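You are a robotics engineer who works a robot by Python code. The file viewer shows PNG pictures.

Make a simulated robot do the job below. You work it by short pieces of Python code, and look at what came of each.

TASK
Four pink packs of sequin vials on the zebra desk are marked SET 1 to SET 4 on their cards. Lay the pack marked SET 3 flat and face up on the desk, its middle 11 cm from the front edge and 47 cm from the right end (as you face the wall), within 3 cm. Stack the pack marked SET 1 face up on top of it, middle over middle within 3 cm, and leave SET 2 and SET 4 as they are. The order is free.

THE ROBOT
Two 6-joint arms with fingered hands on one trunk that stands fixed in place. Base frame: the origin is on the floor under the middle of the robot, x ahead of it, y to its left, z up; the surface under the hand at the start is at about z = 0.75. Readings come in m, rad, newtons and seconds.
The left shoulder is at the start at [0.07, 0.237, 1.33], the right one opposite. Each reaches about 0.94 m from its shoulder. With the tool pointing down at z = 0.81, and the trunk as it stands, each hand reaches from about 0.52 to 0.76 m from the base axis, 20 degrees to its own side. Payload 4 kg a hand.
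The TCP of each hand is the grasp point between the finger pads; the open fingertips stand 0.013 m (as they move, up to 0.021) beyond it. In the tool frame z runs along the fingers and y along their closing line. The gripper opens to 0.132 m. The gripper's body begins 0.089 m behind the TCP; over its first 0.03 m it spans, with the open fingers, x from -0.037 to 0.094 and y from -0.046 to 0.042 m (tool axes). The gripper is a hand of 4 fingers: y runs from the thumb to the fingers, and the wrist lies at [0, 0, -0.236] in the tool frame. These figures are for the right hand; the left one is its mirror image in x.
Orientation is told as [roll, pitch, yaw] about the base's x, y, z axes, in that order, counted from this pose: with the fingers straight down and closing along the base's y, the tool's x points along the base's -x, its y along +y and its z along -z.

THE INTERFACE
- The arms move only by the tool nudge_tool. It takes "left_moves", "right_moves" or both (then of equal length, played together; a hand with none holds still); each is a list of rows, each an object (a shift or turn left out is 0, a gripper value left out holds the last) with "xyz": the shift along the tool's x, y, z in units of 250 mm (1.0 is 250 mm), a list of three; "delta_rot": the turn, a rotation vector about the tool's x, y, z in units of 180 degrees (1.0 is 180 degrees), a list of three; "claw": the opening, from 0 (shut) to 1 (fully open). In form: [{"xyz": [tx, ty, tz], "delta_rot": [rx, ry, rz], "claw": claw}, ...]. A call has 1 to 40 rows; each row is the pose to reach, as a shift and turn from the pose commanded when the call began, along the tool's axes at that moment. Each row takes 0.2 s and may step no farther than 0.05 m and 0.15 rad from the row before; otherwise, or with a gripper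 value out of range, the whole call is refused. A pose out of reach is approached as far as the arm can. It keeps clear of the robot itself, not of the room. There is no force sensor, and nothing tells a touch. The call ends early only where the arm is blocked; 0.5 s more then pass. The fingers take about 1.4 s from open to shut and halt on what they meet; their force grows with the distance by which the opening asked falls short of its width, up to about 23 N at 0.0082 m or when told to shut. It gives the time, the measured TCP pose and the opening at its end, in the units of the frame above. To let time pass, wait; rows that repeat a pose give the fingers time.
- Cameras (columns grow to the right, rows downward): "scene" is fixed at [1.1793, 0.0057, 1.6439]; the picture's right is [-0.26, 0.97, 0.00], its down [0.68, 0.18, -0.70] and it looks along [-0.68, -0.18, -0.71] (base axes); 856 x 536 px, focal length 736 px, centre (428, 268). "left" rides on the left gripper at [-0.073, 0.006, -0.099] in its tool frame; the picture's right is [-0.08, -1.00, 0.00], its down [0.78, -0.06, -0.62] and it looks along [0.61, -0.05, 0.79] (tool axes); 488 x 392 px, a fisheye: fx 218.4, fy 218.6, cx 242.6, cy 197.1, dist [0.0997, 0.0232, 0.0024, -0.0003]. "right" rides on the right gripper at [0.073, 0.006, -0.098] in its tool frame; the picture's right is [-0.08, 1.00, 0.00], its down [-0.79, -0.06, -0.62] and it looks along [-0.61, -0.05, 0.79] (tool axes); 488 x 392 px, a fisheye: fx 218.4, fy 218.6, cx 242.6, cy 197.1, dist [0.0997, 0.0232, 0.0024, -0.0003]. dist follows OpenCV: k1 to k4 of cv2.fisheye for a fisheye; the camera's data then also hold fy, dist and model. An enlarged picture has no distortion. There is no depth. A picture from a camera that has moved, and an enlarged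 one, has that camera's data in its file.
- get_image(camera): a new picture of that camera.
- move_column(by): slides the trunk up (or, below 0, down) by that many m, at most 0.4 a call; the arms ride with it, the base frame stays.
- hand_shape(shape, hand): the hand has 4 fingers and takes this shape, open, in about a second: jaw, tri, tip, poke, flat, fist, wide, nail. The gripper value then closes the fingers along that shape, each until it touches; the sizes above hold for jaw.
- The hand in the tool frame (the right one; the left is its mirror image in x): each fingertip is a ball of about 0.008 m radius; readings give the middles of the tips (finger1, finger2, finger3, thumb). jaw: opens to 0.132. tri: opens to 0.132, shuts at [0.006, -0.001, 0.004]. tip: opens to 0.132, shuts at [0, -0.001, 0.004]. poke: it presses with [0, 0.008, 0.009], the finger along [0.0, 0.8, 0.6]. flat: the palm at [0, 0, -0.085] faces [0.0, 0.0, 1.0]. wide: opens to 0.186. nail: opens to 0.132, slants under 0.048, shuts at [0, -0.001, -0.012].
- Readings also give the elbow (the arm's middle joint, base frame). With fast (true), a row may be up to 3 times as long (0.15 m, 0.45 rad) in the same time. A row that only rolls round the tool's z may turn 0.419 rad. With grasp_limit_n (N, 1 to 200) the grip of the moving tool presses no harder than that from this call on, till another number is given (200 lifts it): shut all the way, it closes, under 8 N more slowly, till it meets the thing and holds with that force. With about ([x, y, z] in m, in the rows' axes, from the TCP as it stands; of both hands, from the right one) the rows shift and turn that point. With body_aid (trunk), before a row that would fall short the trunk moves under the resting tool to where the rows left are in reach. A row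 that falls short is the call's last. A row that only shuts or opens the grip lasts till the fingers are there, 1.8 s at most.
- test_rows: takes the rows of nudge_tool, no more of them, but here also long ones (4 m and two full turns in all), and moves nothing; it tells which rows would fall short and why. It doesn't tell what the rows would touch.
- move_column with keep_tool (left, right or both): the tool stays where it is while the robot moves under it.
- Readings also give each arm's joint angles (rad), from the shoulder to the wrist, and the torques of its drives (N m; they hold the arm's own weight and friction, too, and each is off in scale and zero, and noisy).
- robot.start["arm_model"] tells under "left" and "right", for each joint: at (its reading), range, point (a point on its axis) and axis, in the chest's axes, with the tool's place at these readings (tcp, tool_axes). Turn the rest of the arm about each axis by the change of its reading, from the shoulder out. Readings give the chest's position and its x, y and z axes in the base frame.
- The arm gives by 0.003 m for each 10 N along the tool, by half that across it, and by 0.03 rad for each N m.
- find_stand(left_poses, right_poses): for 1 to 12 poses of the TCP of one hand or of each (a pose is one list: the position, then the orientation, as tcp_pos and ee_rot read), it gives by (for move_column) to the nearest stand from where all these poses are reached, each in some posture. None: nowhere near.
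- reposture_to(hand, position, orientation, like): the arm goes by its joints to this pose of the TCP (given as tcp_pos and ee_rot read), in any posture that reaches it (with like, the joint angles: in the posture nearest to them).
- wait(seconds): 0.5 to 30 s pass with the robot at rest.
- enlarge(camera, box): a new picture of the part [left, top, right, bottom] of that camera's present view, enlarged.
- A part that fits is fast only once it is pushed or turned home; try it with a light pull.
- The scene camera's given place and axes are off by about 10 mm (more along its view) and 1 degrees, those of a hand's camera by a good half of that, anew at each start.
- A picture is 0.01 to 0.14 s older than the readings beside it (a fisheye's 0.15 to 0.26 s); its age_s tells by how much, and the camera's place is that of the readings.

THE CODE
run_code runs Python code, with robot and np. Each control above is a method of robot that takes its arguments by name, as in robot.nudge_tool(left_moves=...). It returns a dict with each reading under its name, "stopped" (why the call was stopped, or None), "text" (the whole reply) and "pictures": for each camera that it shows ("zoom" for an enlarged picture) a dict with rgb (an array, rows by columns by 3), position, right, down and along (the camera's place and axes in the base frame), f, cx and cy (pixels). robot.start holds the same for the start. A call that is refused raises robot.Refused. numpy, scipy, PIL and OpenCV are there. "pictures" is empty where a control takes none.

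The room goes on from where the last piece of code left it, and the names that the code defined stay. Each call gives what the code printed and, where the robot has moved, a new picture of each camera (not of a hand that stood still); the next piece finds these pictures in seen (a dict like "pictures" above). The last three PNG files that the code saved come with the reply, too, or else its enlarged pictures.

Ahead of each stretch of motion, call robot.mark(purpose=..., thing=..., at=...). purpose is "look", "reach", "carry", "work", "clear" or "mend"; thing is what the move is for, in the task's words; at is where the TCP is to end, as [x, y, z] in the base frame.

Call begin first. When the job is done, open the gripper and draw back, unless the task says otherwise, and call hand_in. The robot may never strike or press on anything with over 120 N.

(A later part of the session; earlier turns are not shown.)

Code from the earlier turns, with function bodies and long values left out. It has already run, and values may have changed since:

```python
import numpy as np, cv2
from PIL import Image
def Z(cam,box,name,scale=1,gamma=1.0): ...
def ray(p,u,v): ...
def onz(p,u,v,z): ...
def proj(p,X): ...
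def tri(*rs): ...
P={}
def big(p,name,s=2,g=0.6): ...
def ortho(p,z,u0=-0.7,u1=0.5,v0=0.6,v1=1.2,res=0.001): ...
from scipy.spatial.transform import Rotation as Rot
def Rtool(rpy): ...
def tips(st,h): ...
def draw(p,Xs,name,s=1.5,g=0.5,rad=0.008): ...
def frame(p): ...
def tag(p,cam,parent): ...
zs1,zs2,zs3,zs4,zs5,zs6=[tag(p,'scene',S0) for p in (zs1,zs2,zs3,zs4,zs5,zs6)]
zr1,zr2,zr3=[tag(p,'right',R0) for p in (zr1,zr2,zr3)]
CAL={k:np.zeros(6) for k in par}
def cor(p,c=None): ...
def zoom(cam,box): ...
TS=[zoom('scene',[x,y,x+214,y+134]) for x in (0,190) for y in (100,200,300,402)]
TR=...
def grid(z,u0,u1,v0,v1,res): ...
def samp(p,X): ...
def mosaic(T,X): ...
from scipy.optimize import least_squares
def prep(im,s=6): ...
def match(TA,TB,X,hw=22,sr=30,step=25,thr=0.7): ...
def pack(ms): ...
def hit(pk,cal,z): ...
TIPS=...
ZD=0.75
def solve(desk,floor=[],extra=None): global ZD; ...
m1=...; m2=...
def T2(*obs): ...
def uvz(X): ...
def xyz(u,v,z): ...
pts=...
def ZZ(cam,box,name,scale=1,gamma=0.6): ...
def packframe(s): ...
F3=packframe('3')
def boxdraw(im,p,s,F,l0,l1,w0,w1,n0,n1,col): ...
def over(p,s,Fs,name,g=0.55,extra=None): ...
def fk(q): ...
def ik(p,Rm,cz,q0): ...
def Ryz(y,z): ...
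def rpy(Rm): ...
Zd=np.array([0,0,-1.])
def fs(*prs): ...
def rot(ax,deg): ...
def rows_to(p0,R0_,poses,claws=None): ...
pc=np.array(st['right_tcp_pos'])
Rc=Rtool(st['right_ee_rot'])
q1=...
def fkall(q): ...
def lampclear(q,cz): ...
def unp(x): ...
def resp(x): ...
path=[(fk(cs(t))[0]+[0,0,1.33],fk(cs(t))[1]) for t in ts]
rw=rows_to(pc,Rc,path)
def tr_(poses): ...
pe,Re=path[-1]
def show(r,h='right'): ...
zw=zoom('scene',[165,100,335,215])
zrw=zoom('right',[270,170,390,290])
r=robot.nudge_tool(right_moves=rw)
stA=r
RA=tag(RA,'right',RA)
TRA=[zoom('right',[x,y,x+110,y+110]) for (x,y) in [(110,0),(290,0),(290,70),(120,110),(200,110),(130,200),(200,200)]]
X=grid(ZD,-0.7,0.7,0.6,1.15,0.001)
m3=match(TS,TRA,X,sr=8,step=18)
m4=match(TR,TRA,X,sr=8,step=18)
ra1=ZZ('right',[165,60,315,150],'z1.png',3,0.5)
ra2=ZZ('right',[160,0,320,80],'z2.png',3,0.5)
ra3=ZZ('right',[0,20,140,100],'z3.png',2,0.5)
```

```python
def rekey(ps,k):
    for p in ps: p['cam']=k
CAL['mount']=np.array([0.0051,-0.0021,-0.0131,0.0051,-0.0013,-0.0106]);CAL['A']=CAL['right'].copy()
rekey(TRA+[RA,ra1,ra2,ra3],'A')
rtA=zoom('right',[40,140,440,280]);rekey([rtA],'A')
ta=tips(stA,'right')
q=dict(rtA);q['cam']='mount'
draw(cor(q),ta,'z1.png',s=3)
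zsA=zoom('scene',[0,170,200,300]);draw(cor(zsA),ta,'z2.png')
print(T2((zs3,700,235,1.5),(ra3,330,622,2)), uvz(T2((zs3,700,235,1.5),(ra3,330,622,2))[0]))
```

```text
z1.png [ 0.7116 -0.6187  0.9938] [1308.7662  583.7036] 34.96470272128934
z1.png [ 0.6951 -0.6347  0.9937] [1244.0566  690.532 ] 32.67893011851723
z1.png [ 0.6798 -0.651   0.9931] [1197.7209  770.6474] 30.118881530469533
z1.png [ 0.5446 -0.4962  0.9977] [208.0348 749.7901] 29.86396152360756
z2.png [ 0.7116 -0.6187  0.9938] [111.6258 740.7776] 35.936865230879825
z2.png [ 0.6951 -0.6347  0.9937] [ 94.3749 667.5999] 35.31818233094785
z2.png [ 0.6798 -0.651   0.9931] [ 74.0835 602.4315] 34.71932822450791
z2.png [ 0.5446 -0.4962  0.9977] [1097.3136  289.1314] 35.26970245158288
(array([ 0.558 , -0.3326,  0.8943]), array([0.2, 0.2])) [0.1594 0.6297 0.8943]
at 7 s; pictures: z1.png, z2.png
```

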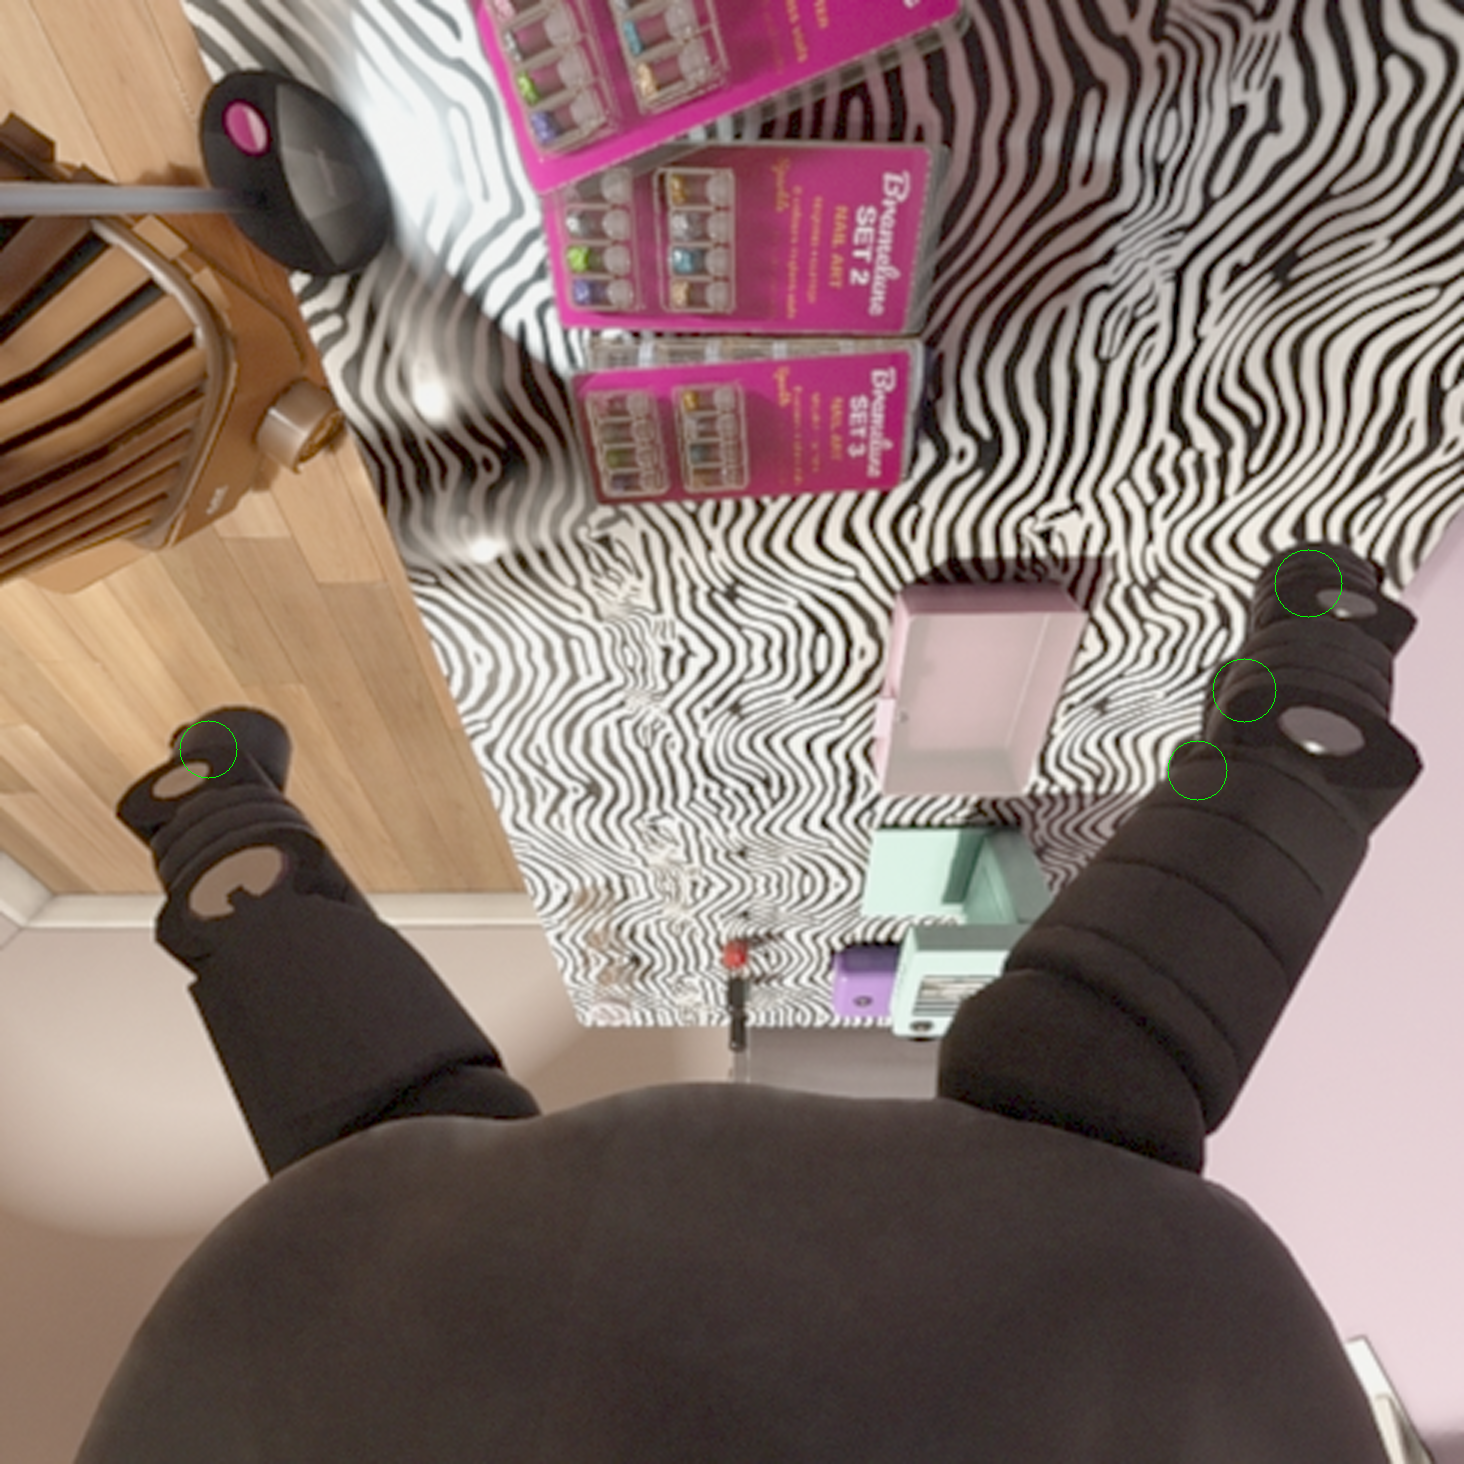

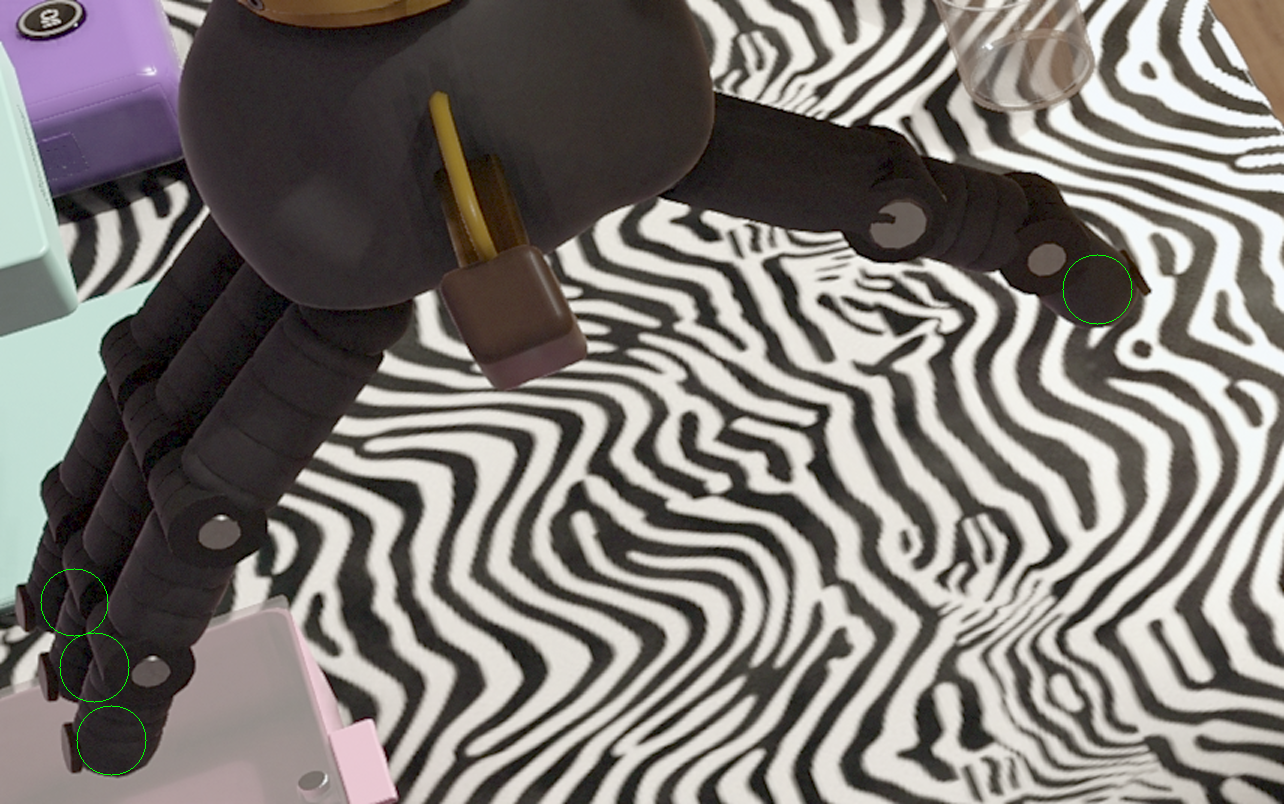

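```python
r=robot.move_column(by=-0.13);show(r);stB=r
print(r['left_tcp_pos'])
```

```text
stopped None clock 8.8
pos [0.6198, -0.5669, 0.8508] uvz [0.0374 0.8391 0.8508] rot [0.001, 0.005, -2.31] gap 0.1854 wide
tips [[0.0227, 0.103, -0.0131], [-0.0003, 0.1017, -0.0131], [-0.0226, 0.1014, -0.0126], [0.0003, -0.1029, -0.0169]]
q [0.822, 0.606, 0.0, 0.949, 0.419, -1.84, 0.391] chest [0.0001, 0.0001, 1.2018]
tau [19.58, 8.87, -0.17, 7.63, -0.18, 0.03, 0.05]
[0.6985, 0.2361, 0.8315]
at 9 s; pictures: scene, right, left
```

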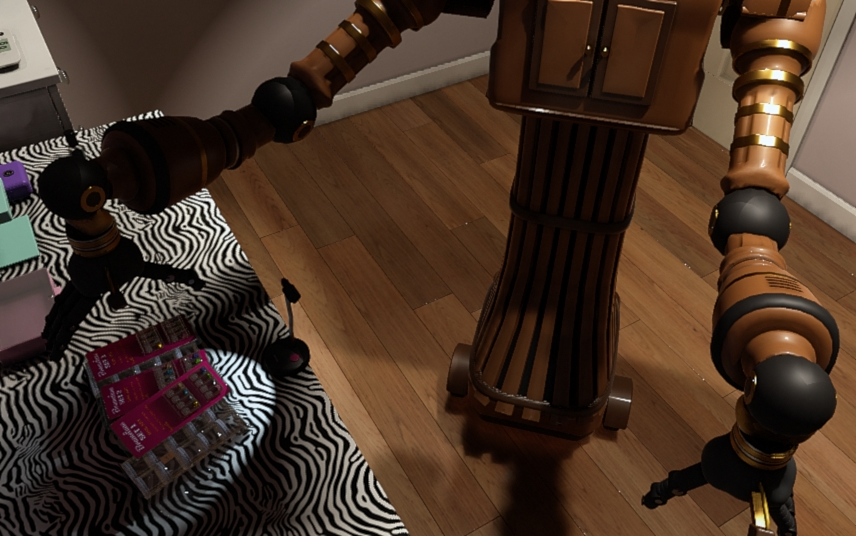

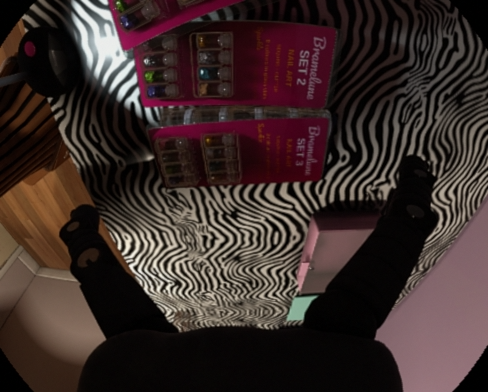

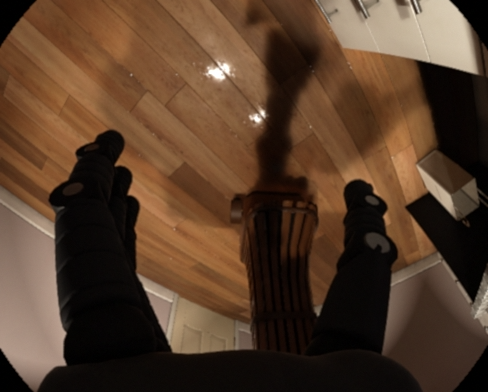

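```python
CAL['B']=CAL['A'].copy()
TRB=[zoom('right',[x,y,x+130,y+130]) for (x,y) in [(50,20),(310,0),(310,60),(80,130),(170,180),(110,200),(250,130)]];rekey(TRB,'B')
X=grid(ZD,-0.7,0.7,0.6,1.15,0.001)
m5=match(TS,TRB,X,sr=8,step=15);m6=match(TRA,TRB,X,sr=8,step=15)
print(len(m5),np.median([m[4][2:4] for m in m5],0),len(m6))
q=dict(rtA);q['cam']='mount';z3m=dict(zr3);z3m['cam']='mount'
TIPM=[(z3m,uv,Xt) for p,uv,Xt in TIPS[6:10]]+[(q,(1313/3,592/3),ta[0]),(q,(232/3,755/3),ta[3])]
TIPS2=TIPS[:6]+TIPS[10:]+[(zsA,(115/1.5,740/1.5),ta[0]),(zsA,(1093/1.5,288/1.5),ta[3])]
def solve2(desk,keys,extra=None):
    global ZD
    K=['scene','left','mount']+keys;pd=[pack(m) for m in desk if len(m)]
    def un(x): return {k:x[6*i:6*i+6] for i,k in enumerate(K)},x[-1]
    def res(x):
        cal,z=un(x)
        r=[cal['scene']/[.01,.01,.015,.017,.017,.017],cal['left']/[.006,.006,.01,.01,.01,.01],cal['mount']/[.006,.006,.01,.01,.01,.01],[(z-0.75)/0.01]]
        for k in keys: r.append((cal[k]-cal['mount'])/[.0007,.0007,.0007,.0025,.0025,.0025])
        for p,uv,Xt in TIPS2+TIPM:
            o,d=ray(cor(p,cal[p['cam']]),*uv);r.append(np.cross(Xt-o,d)/0.0013)
        for A,B in pd:
            e=(hit(A,cal,z)-hit(B,cal,z))[:,:2]/0.0005;n=np.linalg.norm(e,axis=1,keepdims=True)
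            r.append((e/np.sqrt(1+n**2/4)*min(1,(30/len(e))**.5)).ravel())
        return np.concatenate(r)
    s=least_squares(res,np.r_[np.concatenate([CAL[k] for k in K]),ZD],x_scale=0.01)
    cal,ZD=un(s.x);CAL.update(cal);sd=np.sqrt(np.diag(np.linalg.inv(s.jac.T@s.jac)))
    for k in K: print(k,CAL[k])
    print('ZD',ZD,sd[-1],'cost',s.cost)
    for A,B in pd: print('desk',A[0],B[0],len(A[1]),np.percentile(np.linalg.norm(hit(A,cal,ZD)-hit(B,cal,ZD),axis=1),[50,90]))
    print('tips',np.round([1000*np.linalg.norm(np.cross(Xt-ray(cor(p),*uv)[0],ray(cor(p),*uv)[1])) for p,uv,Xt in TIPS2+TIPM],1))
solve2([m1,m2,m3,m4,m5,m6],['right','A','B'])
for k,ob in pts.items():
    X_,e=T2(*ob);P[k]=X_;print(k,'uvz',uvz(X_),e)
F3=packframe('3');F1=packframe('1');print(F3,F1,sep='\n')
rb1=zoom('right',[135,90,345,205]);rekey([rb1],'B')
def over(p,s,Fs,name,g=0.5,extra=None):
    im=cv2.resize((255*(p['rgb']/255.)**g).astype(np.uint8),None,fx=s,fy=s,interpolation=cv2.INTER_CUBIC)
    for F in Fs:
        boxdraw(im,p,s,F,-.074,.074,-.03,.03,0,0,(0,255,0))
        boxdraw(im,p,s,F,-.079,.079,-.031,.031,-.012,0,(0,255,255))
    if extra: extra(im)
    Image.fromarray(im).save(name)
over(rb1,3,[F3,F1],'z1.png');over(ra2,3,[F3,F1],'z2.png')
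```

```text
396 [-3.4528 -0.5584] 431
scene [0.0062 0.0051 0.0053 0.0082 0.007  0.002 ]
left [-0.0008  0.0024 -0.0006 -0.0056  0.0128  0.0041]
mount [ 0.0031 -0.0018 -0.014   0.0054  0.0016 -0.0119]
right [ 0.0032 -0.0018 -0.0134  0.0058  0.0002 -0.0118]
A [ 0.0021 -0.0018 -0.0139  0.0059  0.002  -0.0129]
B [ 0.0031 -0.0009 -0.0142  0.0032  0.0007 -0.0121]
ZD 0.748974152439014 0.0006319129040393123 cost 52.68188098513156
desk scene right 181 [0.0002 0.0004]
desk scene left 233 [0.0003 0.0008]
desk scene A 463 [0.0002 0.0005]
desk right A 348 [0.0002 0.0006]
desk scene B 396 [0.0002 0.0006]
desk A B 431 [0.0002 0.0006]
tips [0.3 0.4 2.5 0.7 0.5 1.  0.3 0.8 0.9 0.8 0.8 0.9 0.7 1.2 2.3 1.9 1.3 2.6]
3_topL uvz [0.0079 0.9141 0.7911] [0.2 0.2]
3_topR uvz [0.0694 0.9118 0.7923] [0. 0.]
3_botL uvz [0.0022 0.7663 0.7921] [0.2 0.2]
3_botR uvz [0.0626 0.7636 0.7907] [0. 0.]
2_topL uvz [0.0745 0.9087 0.7846] [0.5 0.5]
2_topR uvz [0.1353 0.9108 0.784 ] [0.5 0.5]
2_botL uvz [0.0788 0.7614 0.7835] [0.6 0.6]
1_topL uvz [0.1658 0.91   0.8104] [0.2 0.2]
1_topR uvz [0.2193 0.8943 0.792 ] [0.6 0.6]
1_botL uvz [0.123  0.7673 0.8101] [0.4 0.4]
1_botR uvz [0.1785 0.7518 0.791 ] [0.6 0.6]
lampbtn uvz [0.1472 0.6473 0.7649] [0.8 0.2 0.9]
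lampneck uvz [0.1247 0.6392 0.7642] [0.4 0.1 0.3]
lamptop uvz [0.1145 0.6339 0.8967] [0.6 0.6]
(array([ 0.6183, -0.5681,  0.7915]), array([ 0.7365, -0.6765,  0.0022]), array([ 0.6765,  0.7365, -0.0024]), array([0.    , 0.0032, 1.    ]))
(array([ 0.7089, -0.4661,  0.8009]), array([ 0.8774, -0.4797,  0.004 ]), array([ 0.4566,  0.8326, -0.3136]), array([0.1471, 0.277 , 0.9495]))
at 9 s; pictures: z1.png, z2.png
```

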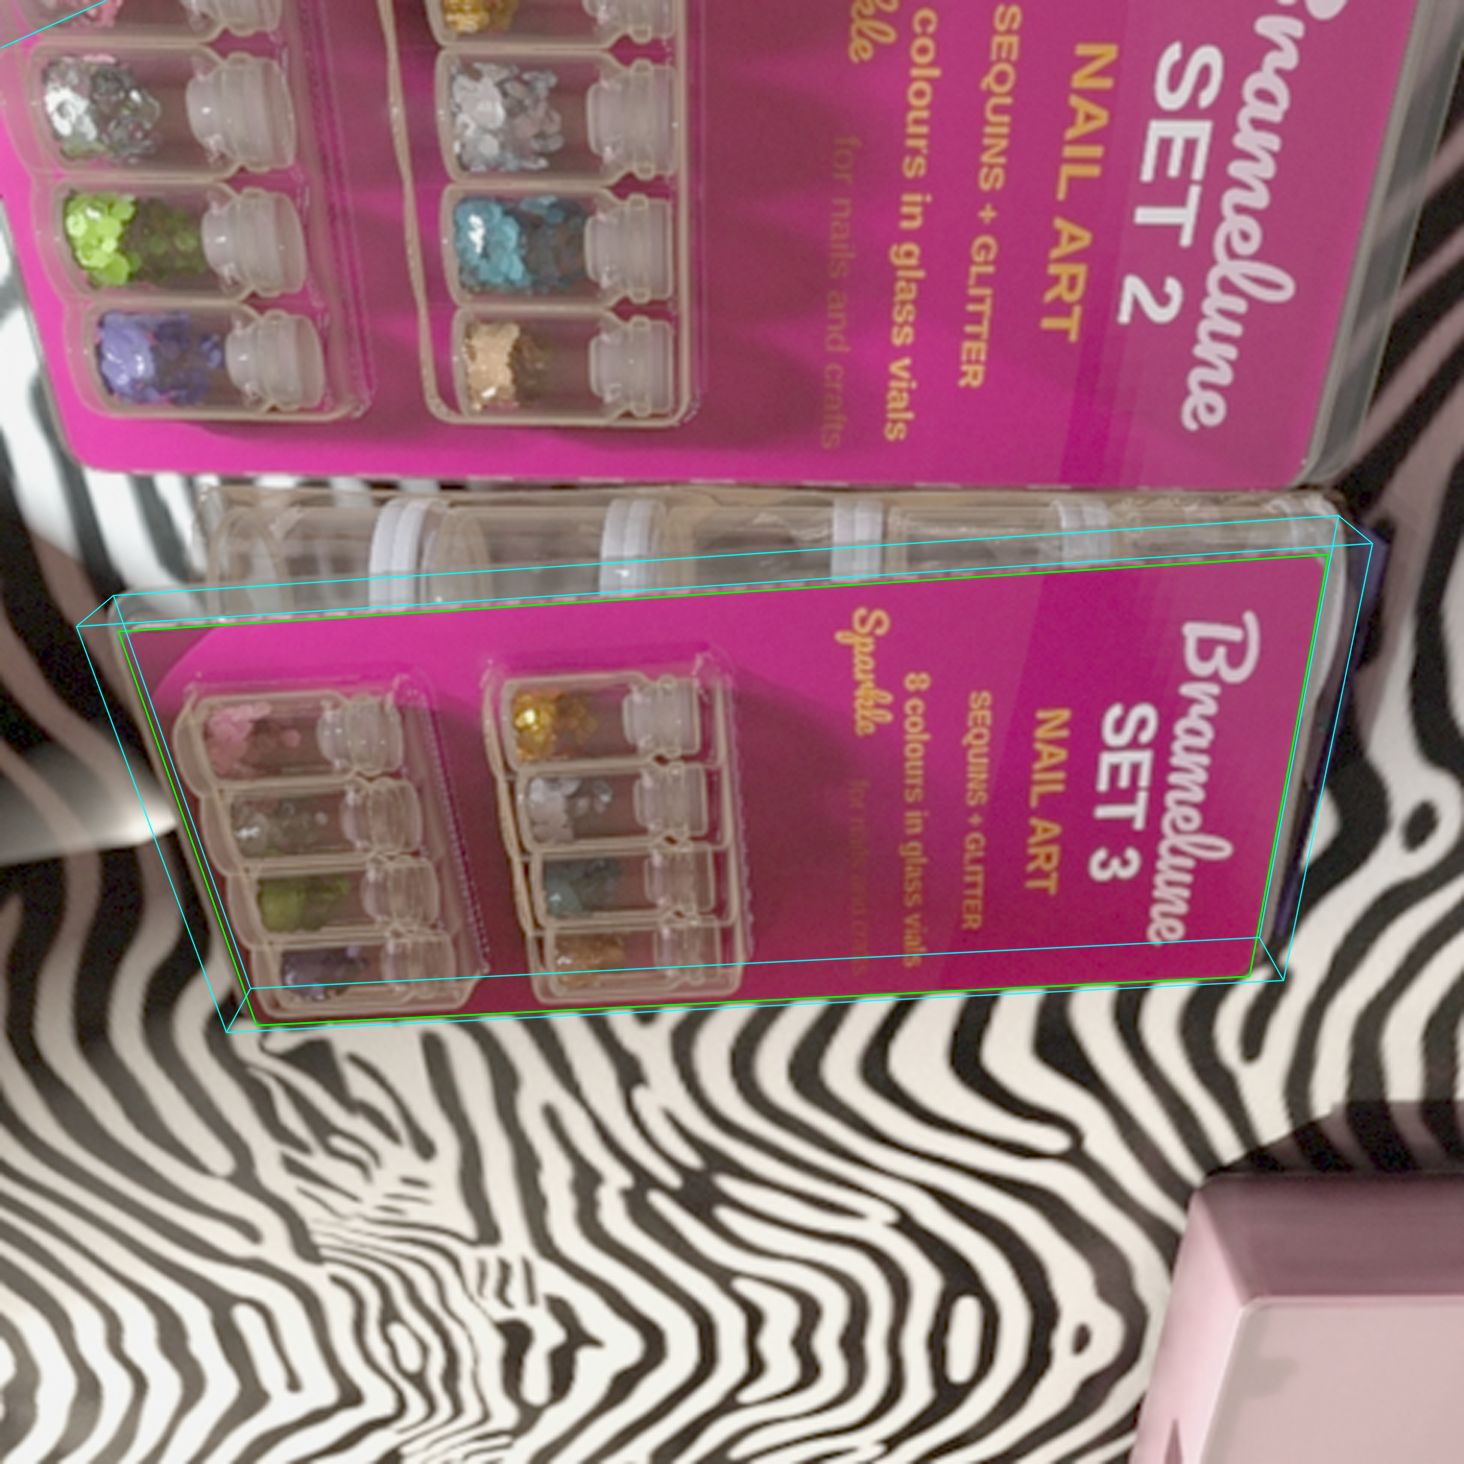

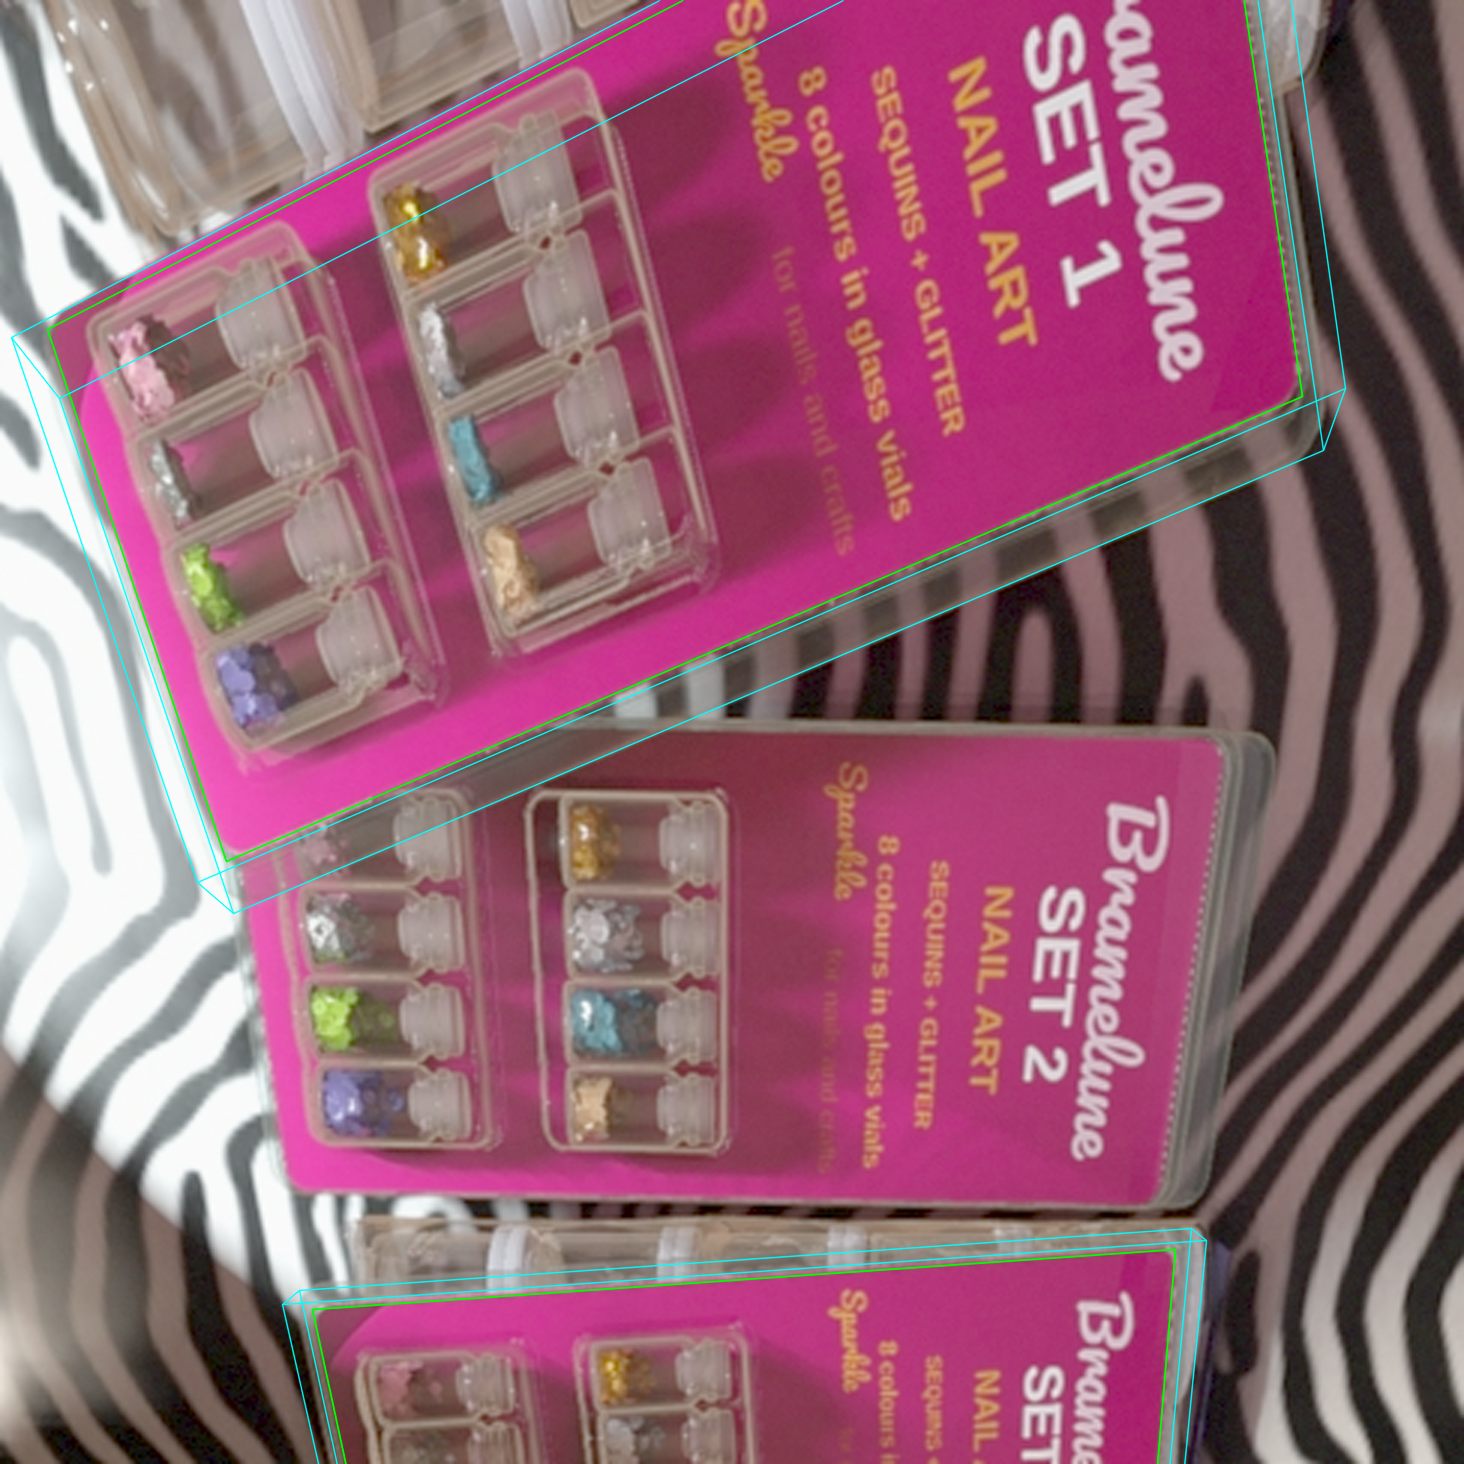

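```python
from scipy.spatial.transform import Slerp
CMD=[path[-1][0]+np.array([0.0002,-0.0004,0.0008-0.13]),path[-1][1]]
def go(poses,claws=None,test=False,**kw):
    rw=rows_to(CMD[0],CMD[1],poses,claws)
    if test: return robot.test_rows(right_moves=rw)['text']
    r=robot.nudge_tool(right_moves=rw,**kw)
    CMD[0],CMD[1]=poses[-1];show(r)
    print('err',np.array(r['right_tcp_pos'])-CMD[0],Rot.from_matrix(Rtool(r['right_ee_rot'])@CMD[1].T).as_rotvec())
    return r
def ease(n): 
    t=np.arange(1,n+1)/n;return t*t*(3-2*t)
def line(p1,R1_,n,p0=None,R0_=None):
    p0=CMD[0] if p0 is None else p0;R0_=CMD[1] if R0_ is None else R0_
    sl=Slerp([0,1],Rot.from_matrix([R0_,R1_]))
    return [(p0+(p1-p0)*s,sl(s).as_matrix()) for s in ease(n)]
c,l,w,n=F3
G3=np.array([c[0]-0.0007,c[1],0.7862]);RG3=Ryz(l*[1,1,0],Zd)
ps=line(G3,RG3,7)
print(go(ps,test=True))
r=go(ps,claws=[0.97,0.95,0.93,0.93,0.93,0.93,0.93])
tp=tips(r,'right');print('tips in pack frame l,w,n\n',(tp-c)@np.c_[l,w,n])
zc=zoom('scene',[55,290,235,400]);draw(cor(zc),tp,'z1.png')
```

```text
every row is in reach
right fingertips at the last pose, as now bent (base frame): [[0.71, -0.62, 0.799], [0.695, -0.637, 0.799], [0.679, -0.654, 0.799], [0.544, -0.499, 0.803]]
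stopped None clock 10.6
pos [0.6208, -0.5693, 0.7856] uvz [0.0364 0.8415 0.7856] rot [0.001, 0.005, -2.31] gap 0.1728 wide
tips [[0.0232, 0.0944, -0.0071], [0.0003, 0.0941, -0.0078], [-0.023, 0.0943, -0.0079], [-0.0002, -0.0957, -0.0098]]
q [0.787, 0.574, 0.0, 0.826, 0.401, -1.688, 0.361] chest [0.0012, 0.0002, 1.1999]
tau [19.5, 9.77, -0.15, 8.31, -0.16, -0.15, 0.09]
err [ 0.0032 -0.0012 -0.0006] [ 0.003  -0.0041  0.0038]
tips in pack frame l,w,n
 [[ 0.0969  0.0243  0.0012]
 [ 0.0967  0.0014  0.0017]
 [ 0.097  -0.0219  0.0017]
 [-0.0931  0.0002  0.004 ]]
z1.png [ 0.7062 -0.6158  0.7929] [163.1651 696.8447] 36.46751990468048
z1.png [ 0.6905 -0.6325  0.7935] [133.7673 615.1399] 35.99242059216061
z1.png [ 0.675  -0.6499  0.7935] [103.0661 537.1004] 35.49995879731722
z1.png [ 0.5499 -0.505   0.7953] [1047.2445  218.6453] 35.91712867477599
at 11 s; pictures: scene, right, z1.png
```

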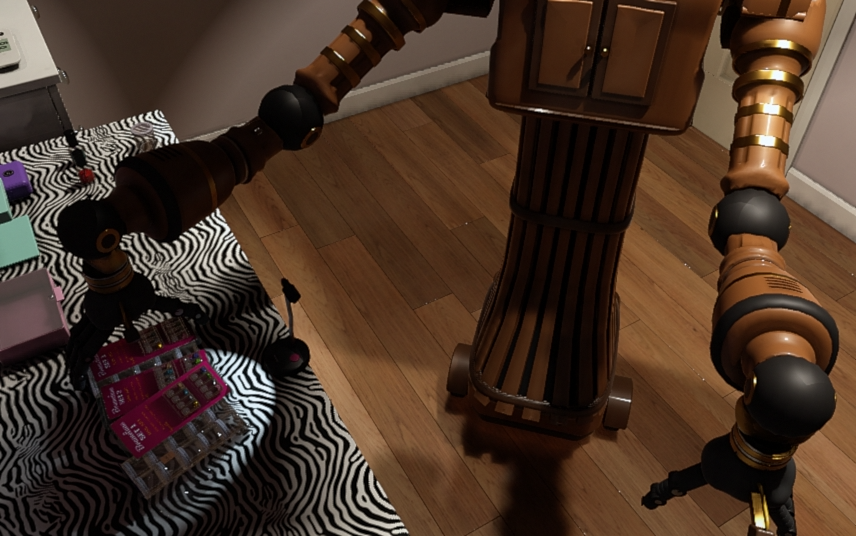

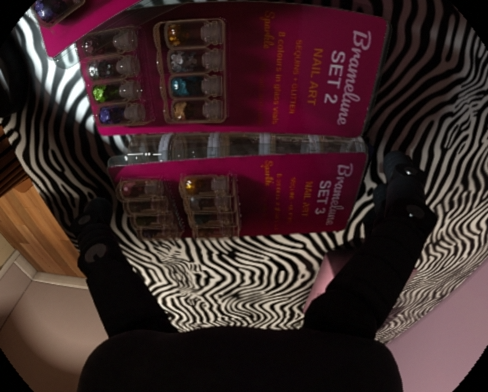

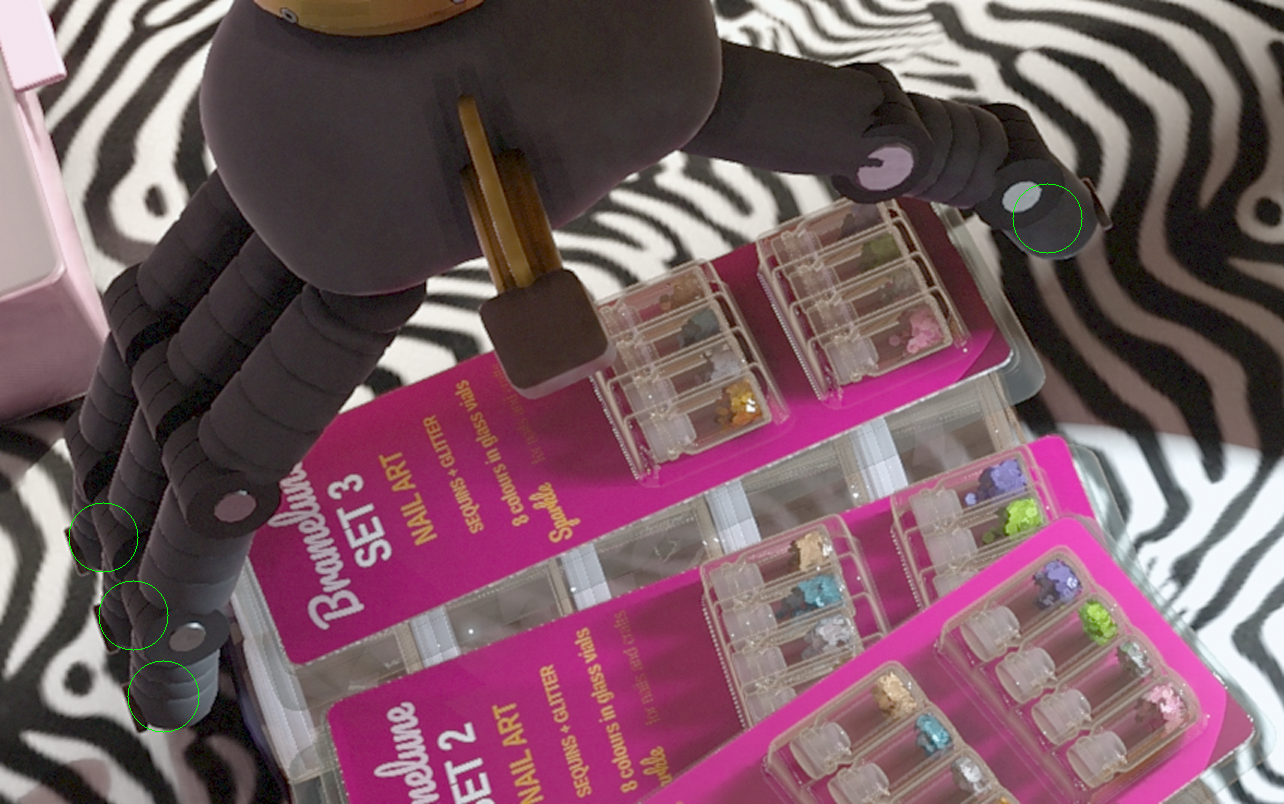

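```python
r=go([tuple(CMD)],claws=[0.0],grasp_limit_n=10)
tp=tips(r,'right');print('tips in pack frame l,w,n\n',(tp-c)@np.c_[l,w,n])
zc=zoom('scene',[55,290,235,400]);over(zc,1.5,[F3],'z1.png')
rc=zoom('right',[70,100,420,280]);rekey([rc],'mount');over(rc,3,[F3],'z2.png')
stG3=r
```

```text
stopped None clock 12.1
pos [0.6209, -0.5683, 0.7878] uvz [0.0372 0.8409 0.7878] rot [0.009, 0.006, -2.311] gap 0.1526 wide
tips [[0.0229, 0.0816, 0.0007], [0.0, 0.0815, -0.0005], [-0.0229, 0.0804, 0.0007], [-0.0004, -0.0884, -0.0039]]
q [0.785, 0.574, 0.0, 0.831, 0.401, -1.684, 0.363] chest [0.0008, 0.0005, 1.1999]
tau [18.16, 8.7, -0.13, 6.67, -0.27, -0.28, 0.0]
err [ 0.0033 -0.0002  0.0016] [-0.0017 -0.0107  0.0027]
tips in pack frame l,w,n
 [[ 0.0835  0.0247 -0.0037]
 [ 0.0835  0.0018 -0.0027]
 [ 0.0825 -0.0211 -0.0041]
 [-0.0864  0.0009 -0.0005]]
at 12 s; pictures: scene, right, z1.png, z2.png
```

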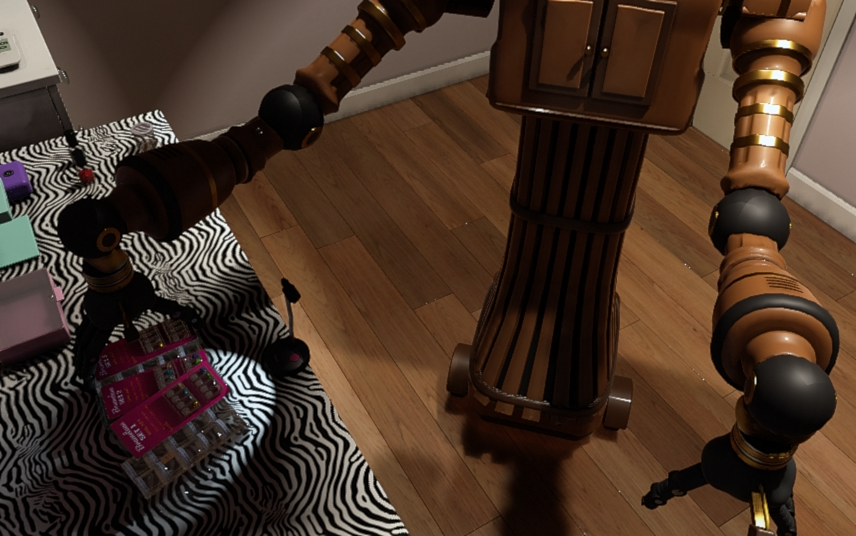

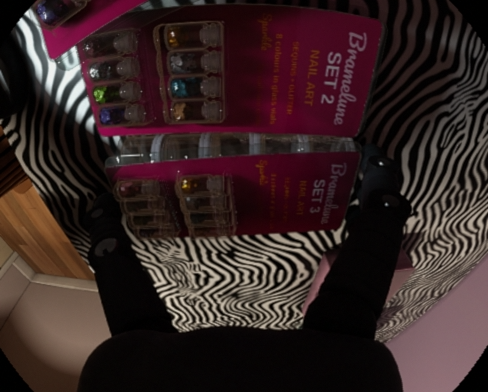

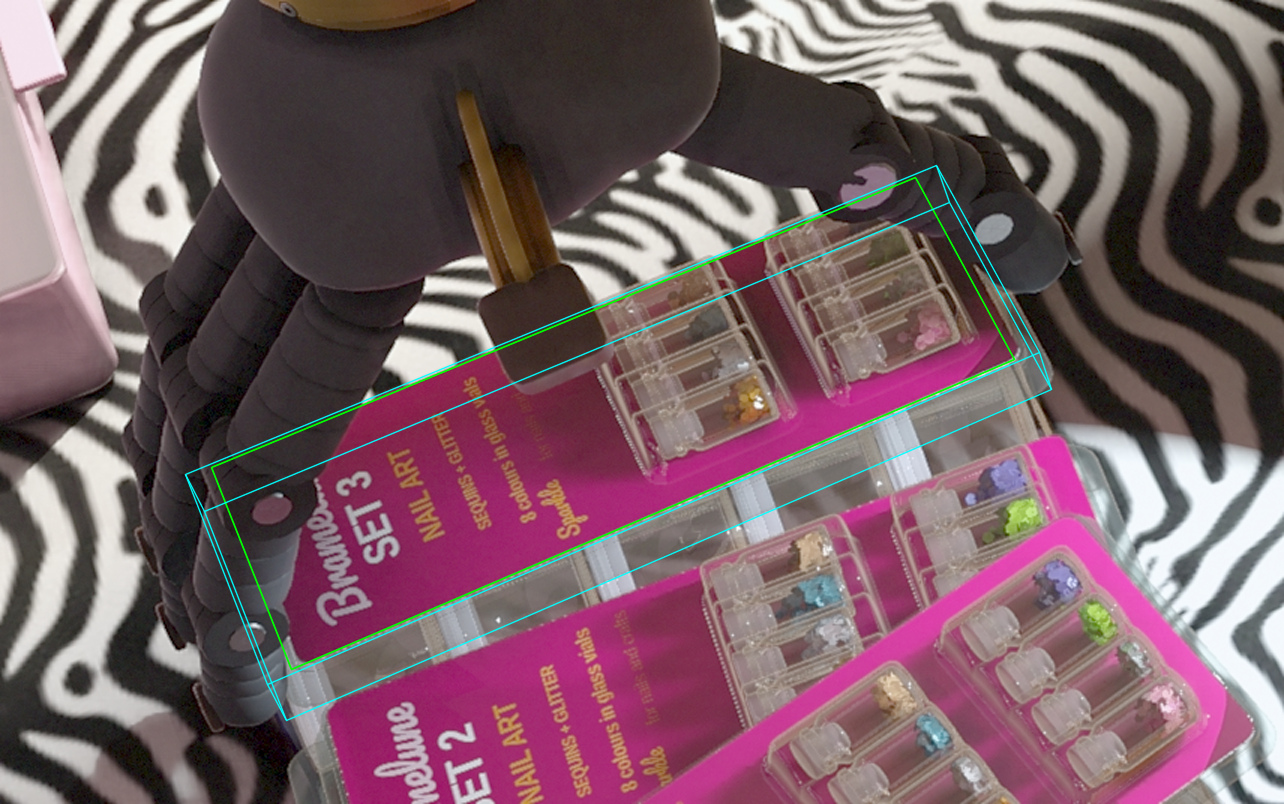

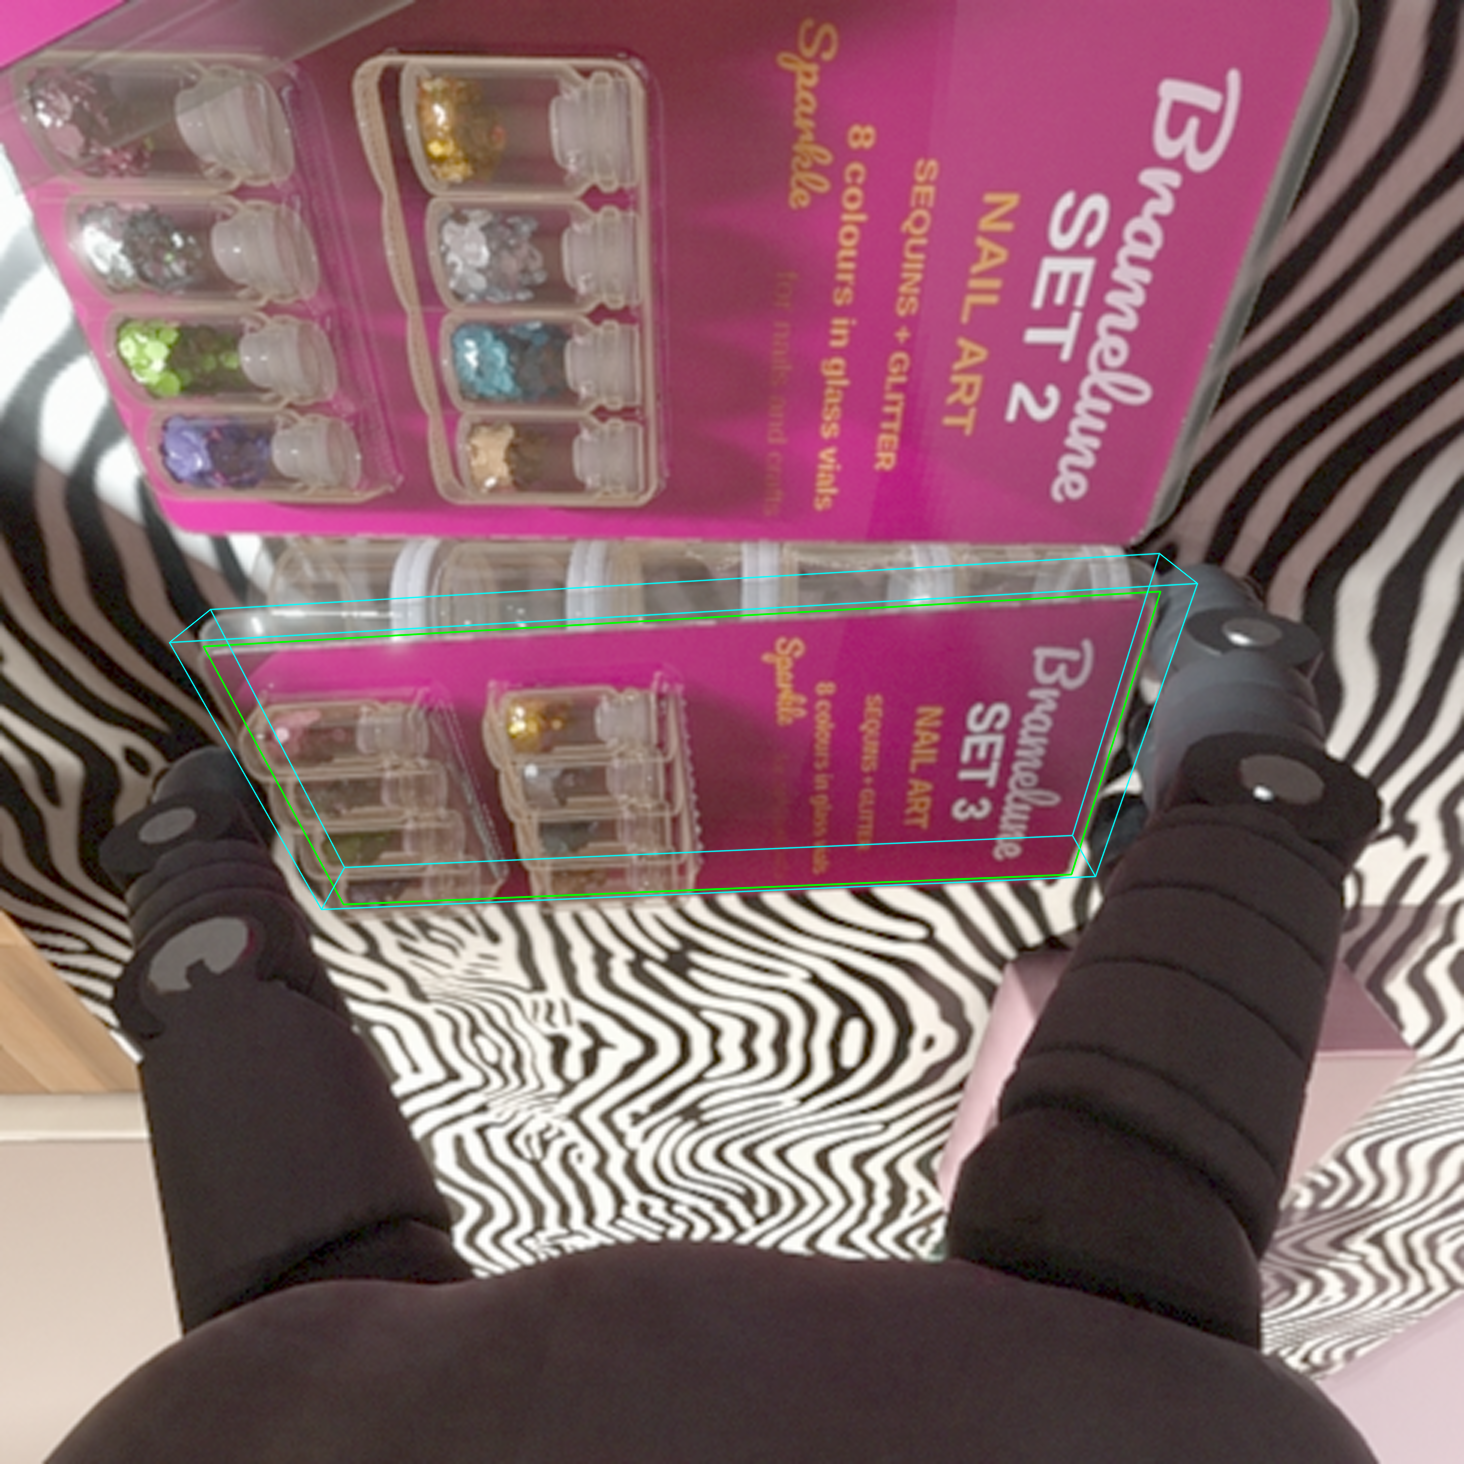

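```python
print('corner',uvz(onz(cor(zs4),787/1.5,106/1.5,ZD)),[uvz(onz(cor(p),u/1.5,v/1.5,ZD)) for p,u,v in [(zs4,0,322),(zs4,400,211),(zs3,385,0),(zs3,848,803)]])
TGT=xyz(-0.649+0.47,0.6295+0.11,ZD);print(TGT)
robot.mark(purpose='carry',thing='pack marked SET 3',at=[float(TGT[0]),float(TGT[1]),0.757])
r=go(line(CMD[0]+[0,0,0.03],CMD[1],5))
def inhand(F,s0,s1):
    Ra,Rb=Rtool(s0['right_ee_rot']),Rtool(s1['right_ee_rot']);M=Rb@Ra.T
    return (np.array(s1['right_tcp_pos'])+M@(F[0]-np.array(s0['right_tcp_pos'])),M@F[1],M@F[2],M@F[3])
Fh=inhand(F3,stG3,r)
zc=zoom('scene',[50,275,230,385]);over(zc,1.5,[Fh],'z1.png')
rc=zoom('right',[70,100,420,280]);rekey([rc],'mount');over(rc,3,[Fh],'z2.png')
stL3=r
```

```text
corner [-0.6509  0.6293  0.749 ] [array([-0.6515,  0.8537,  0.749 ]), array([-0.6519,  0.7424,  0.749 ]), array([-0.0904,  0.6287,  0.749 ]), array([0.2002, 0.6306, 0.749 ])]
[ 0.3963 -0.6495  0.749 ]
stopped None clock 13.6
pos [0.6201, -0.5683, 0.8161] uvz [0.0366 0.8403 0.8161] rot [-0.002, -0.002, -2.311] gap 0.1505 wide
tips [[0.0237, 0.0797, 0.0018], [0.0002, 0.081, 0.0012], [-0.0234, 0.0805, 0.0022], [-0.0004, -0.0884, -0.0039]]
q [0.805, 0.586, 0.0, 0.883, 0.401, -1.766, 0.375] chest [0.0014, 0.0003, 1.1999]
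tau [19.86, 10.07, -0.14, 8.29, -0.15, -0.18, 0.09]
err [ 0.0025 -0.0002 -0.0001] [-0.0001  0.0028  0.0028]
at 14 s; pictures: scene, right, z1.png, z2.png
```

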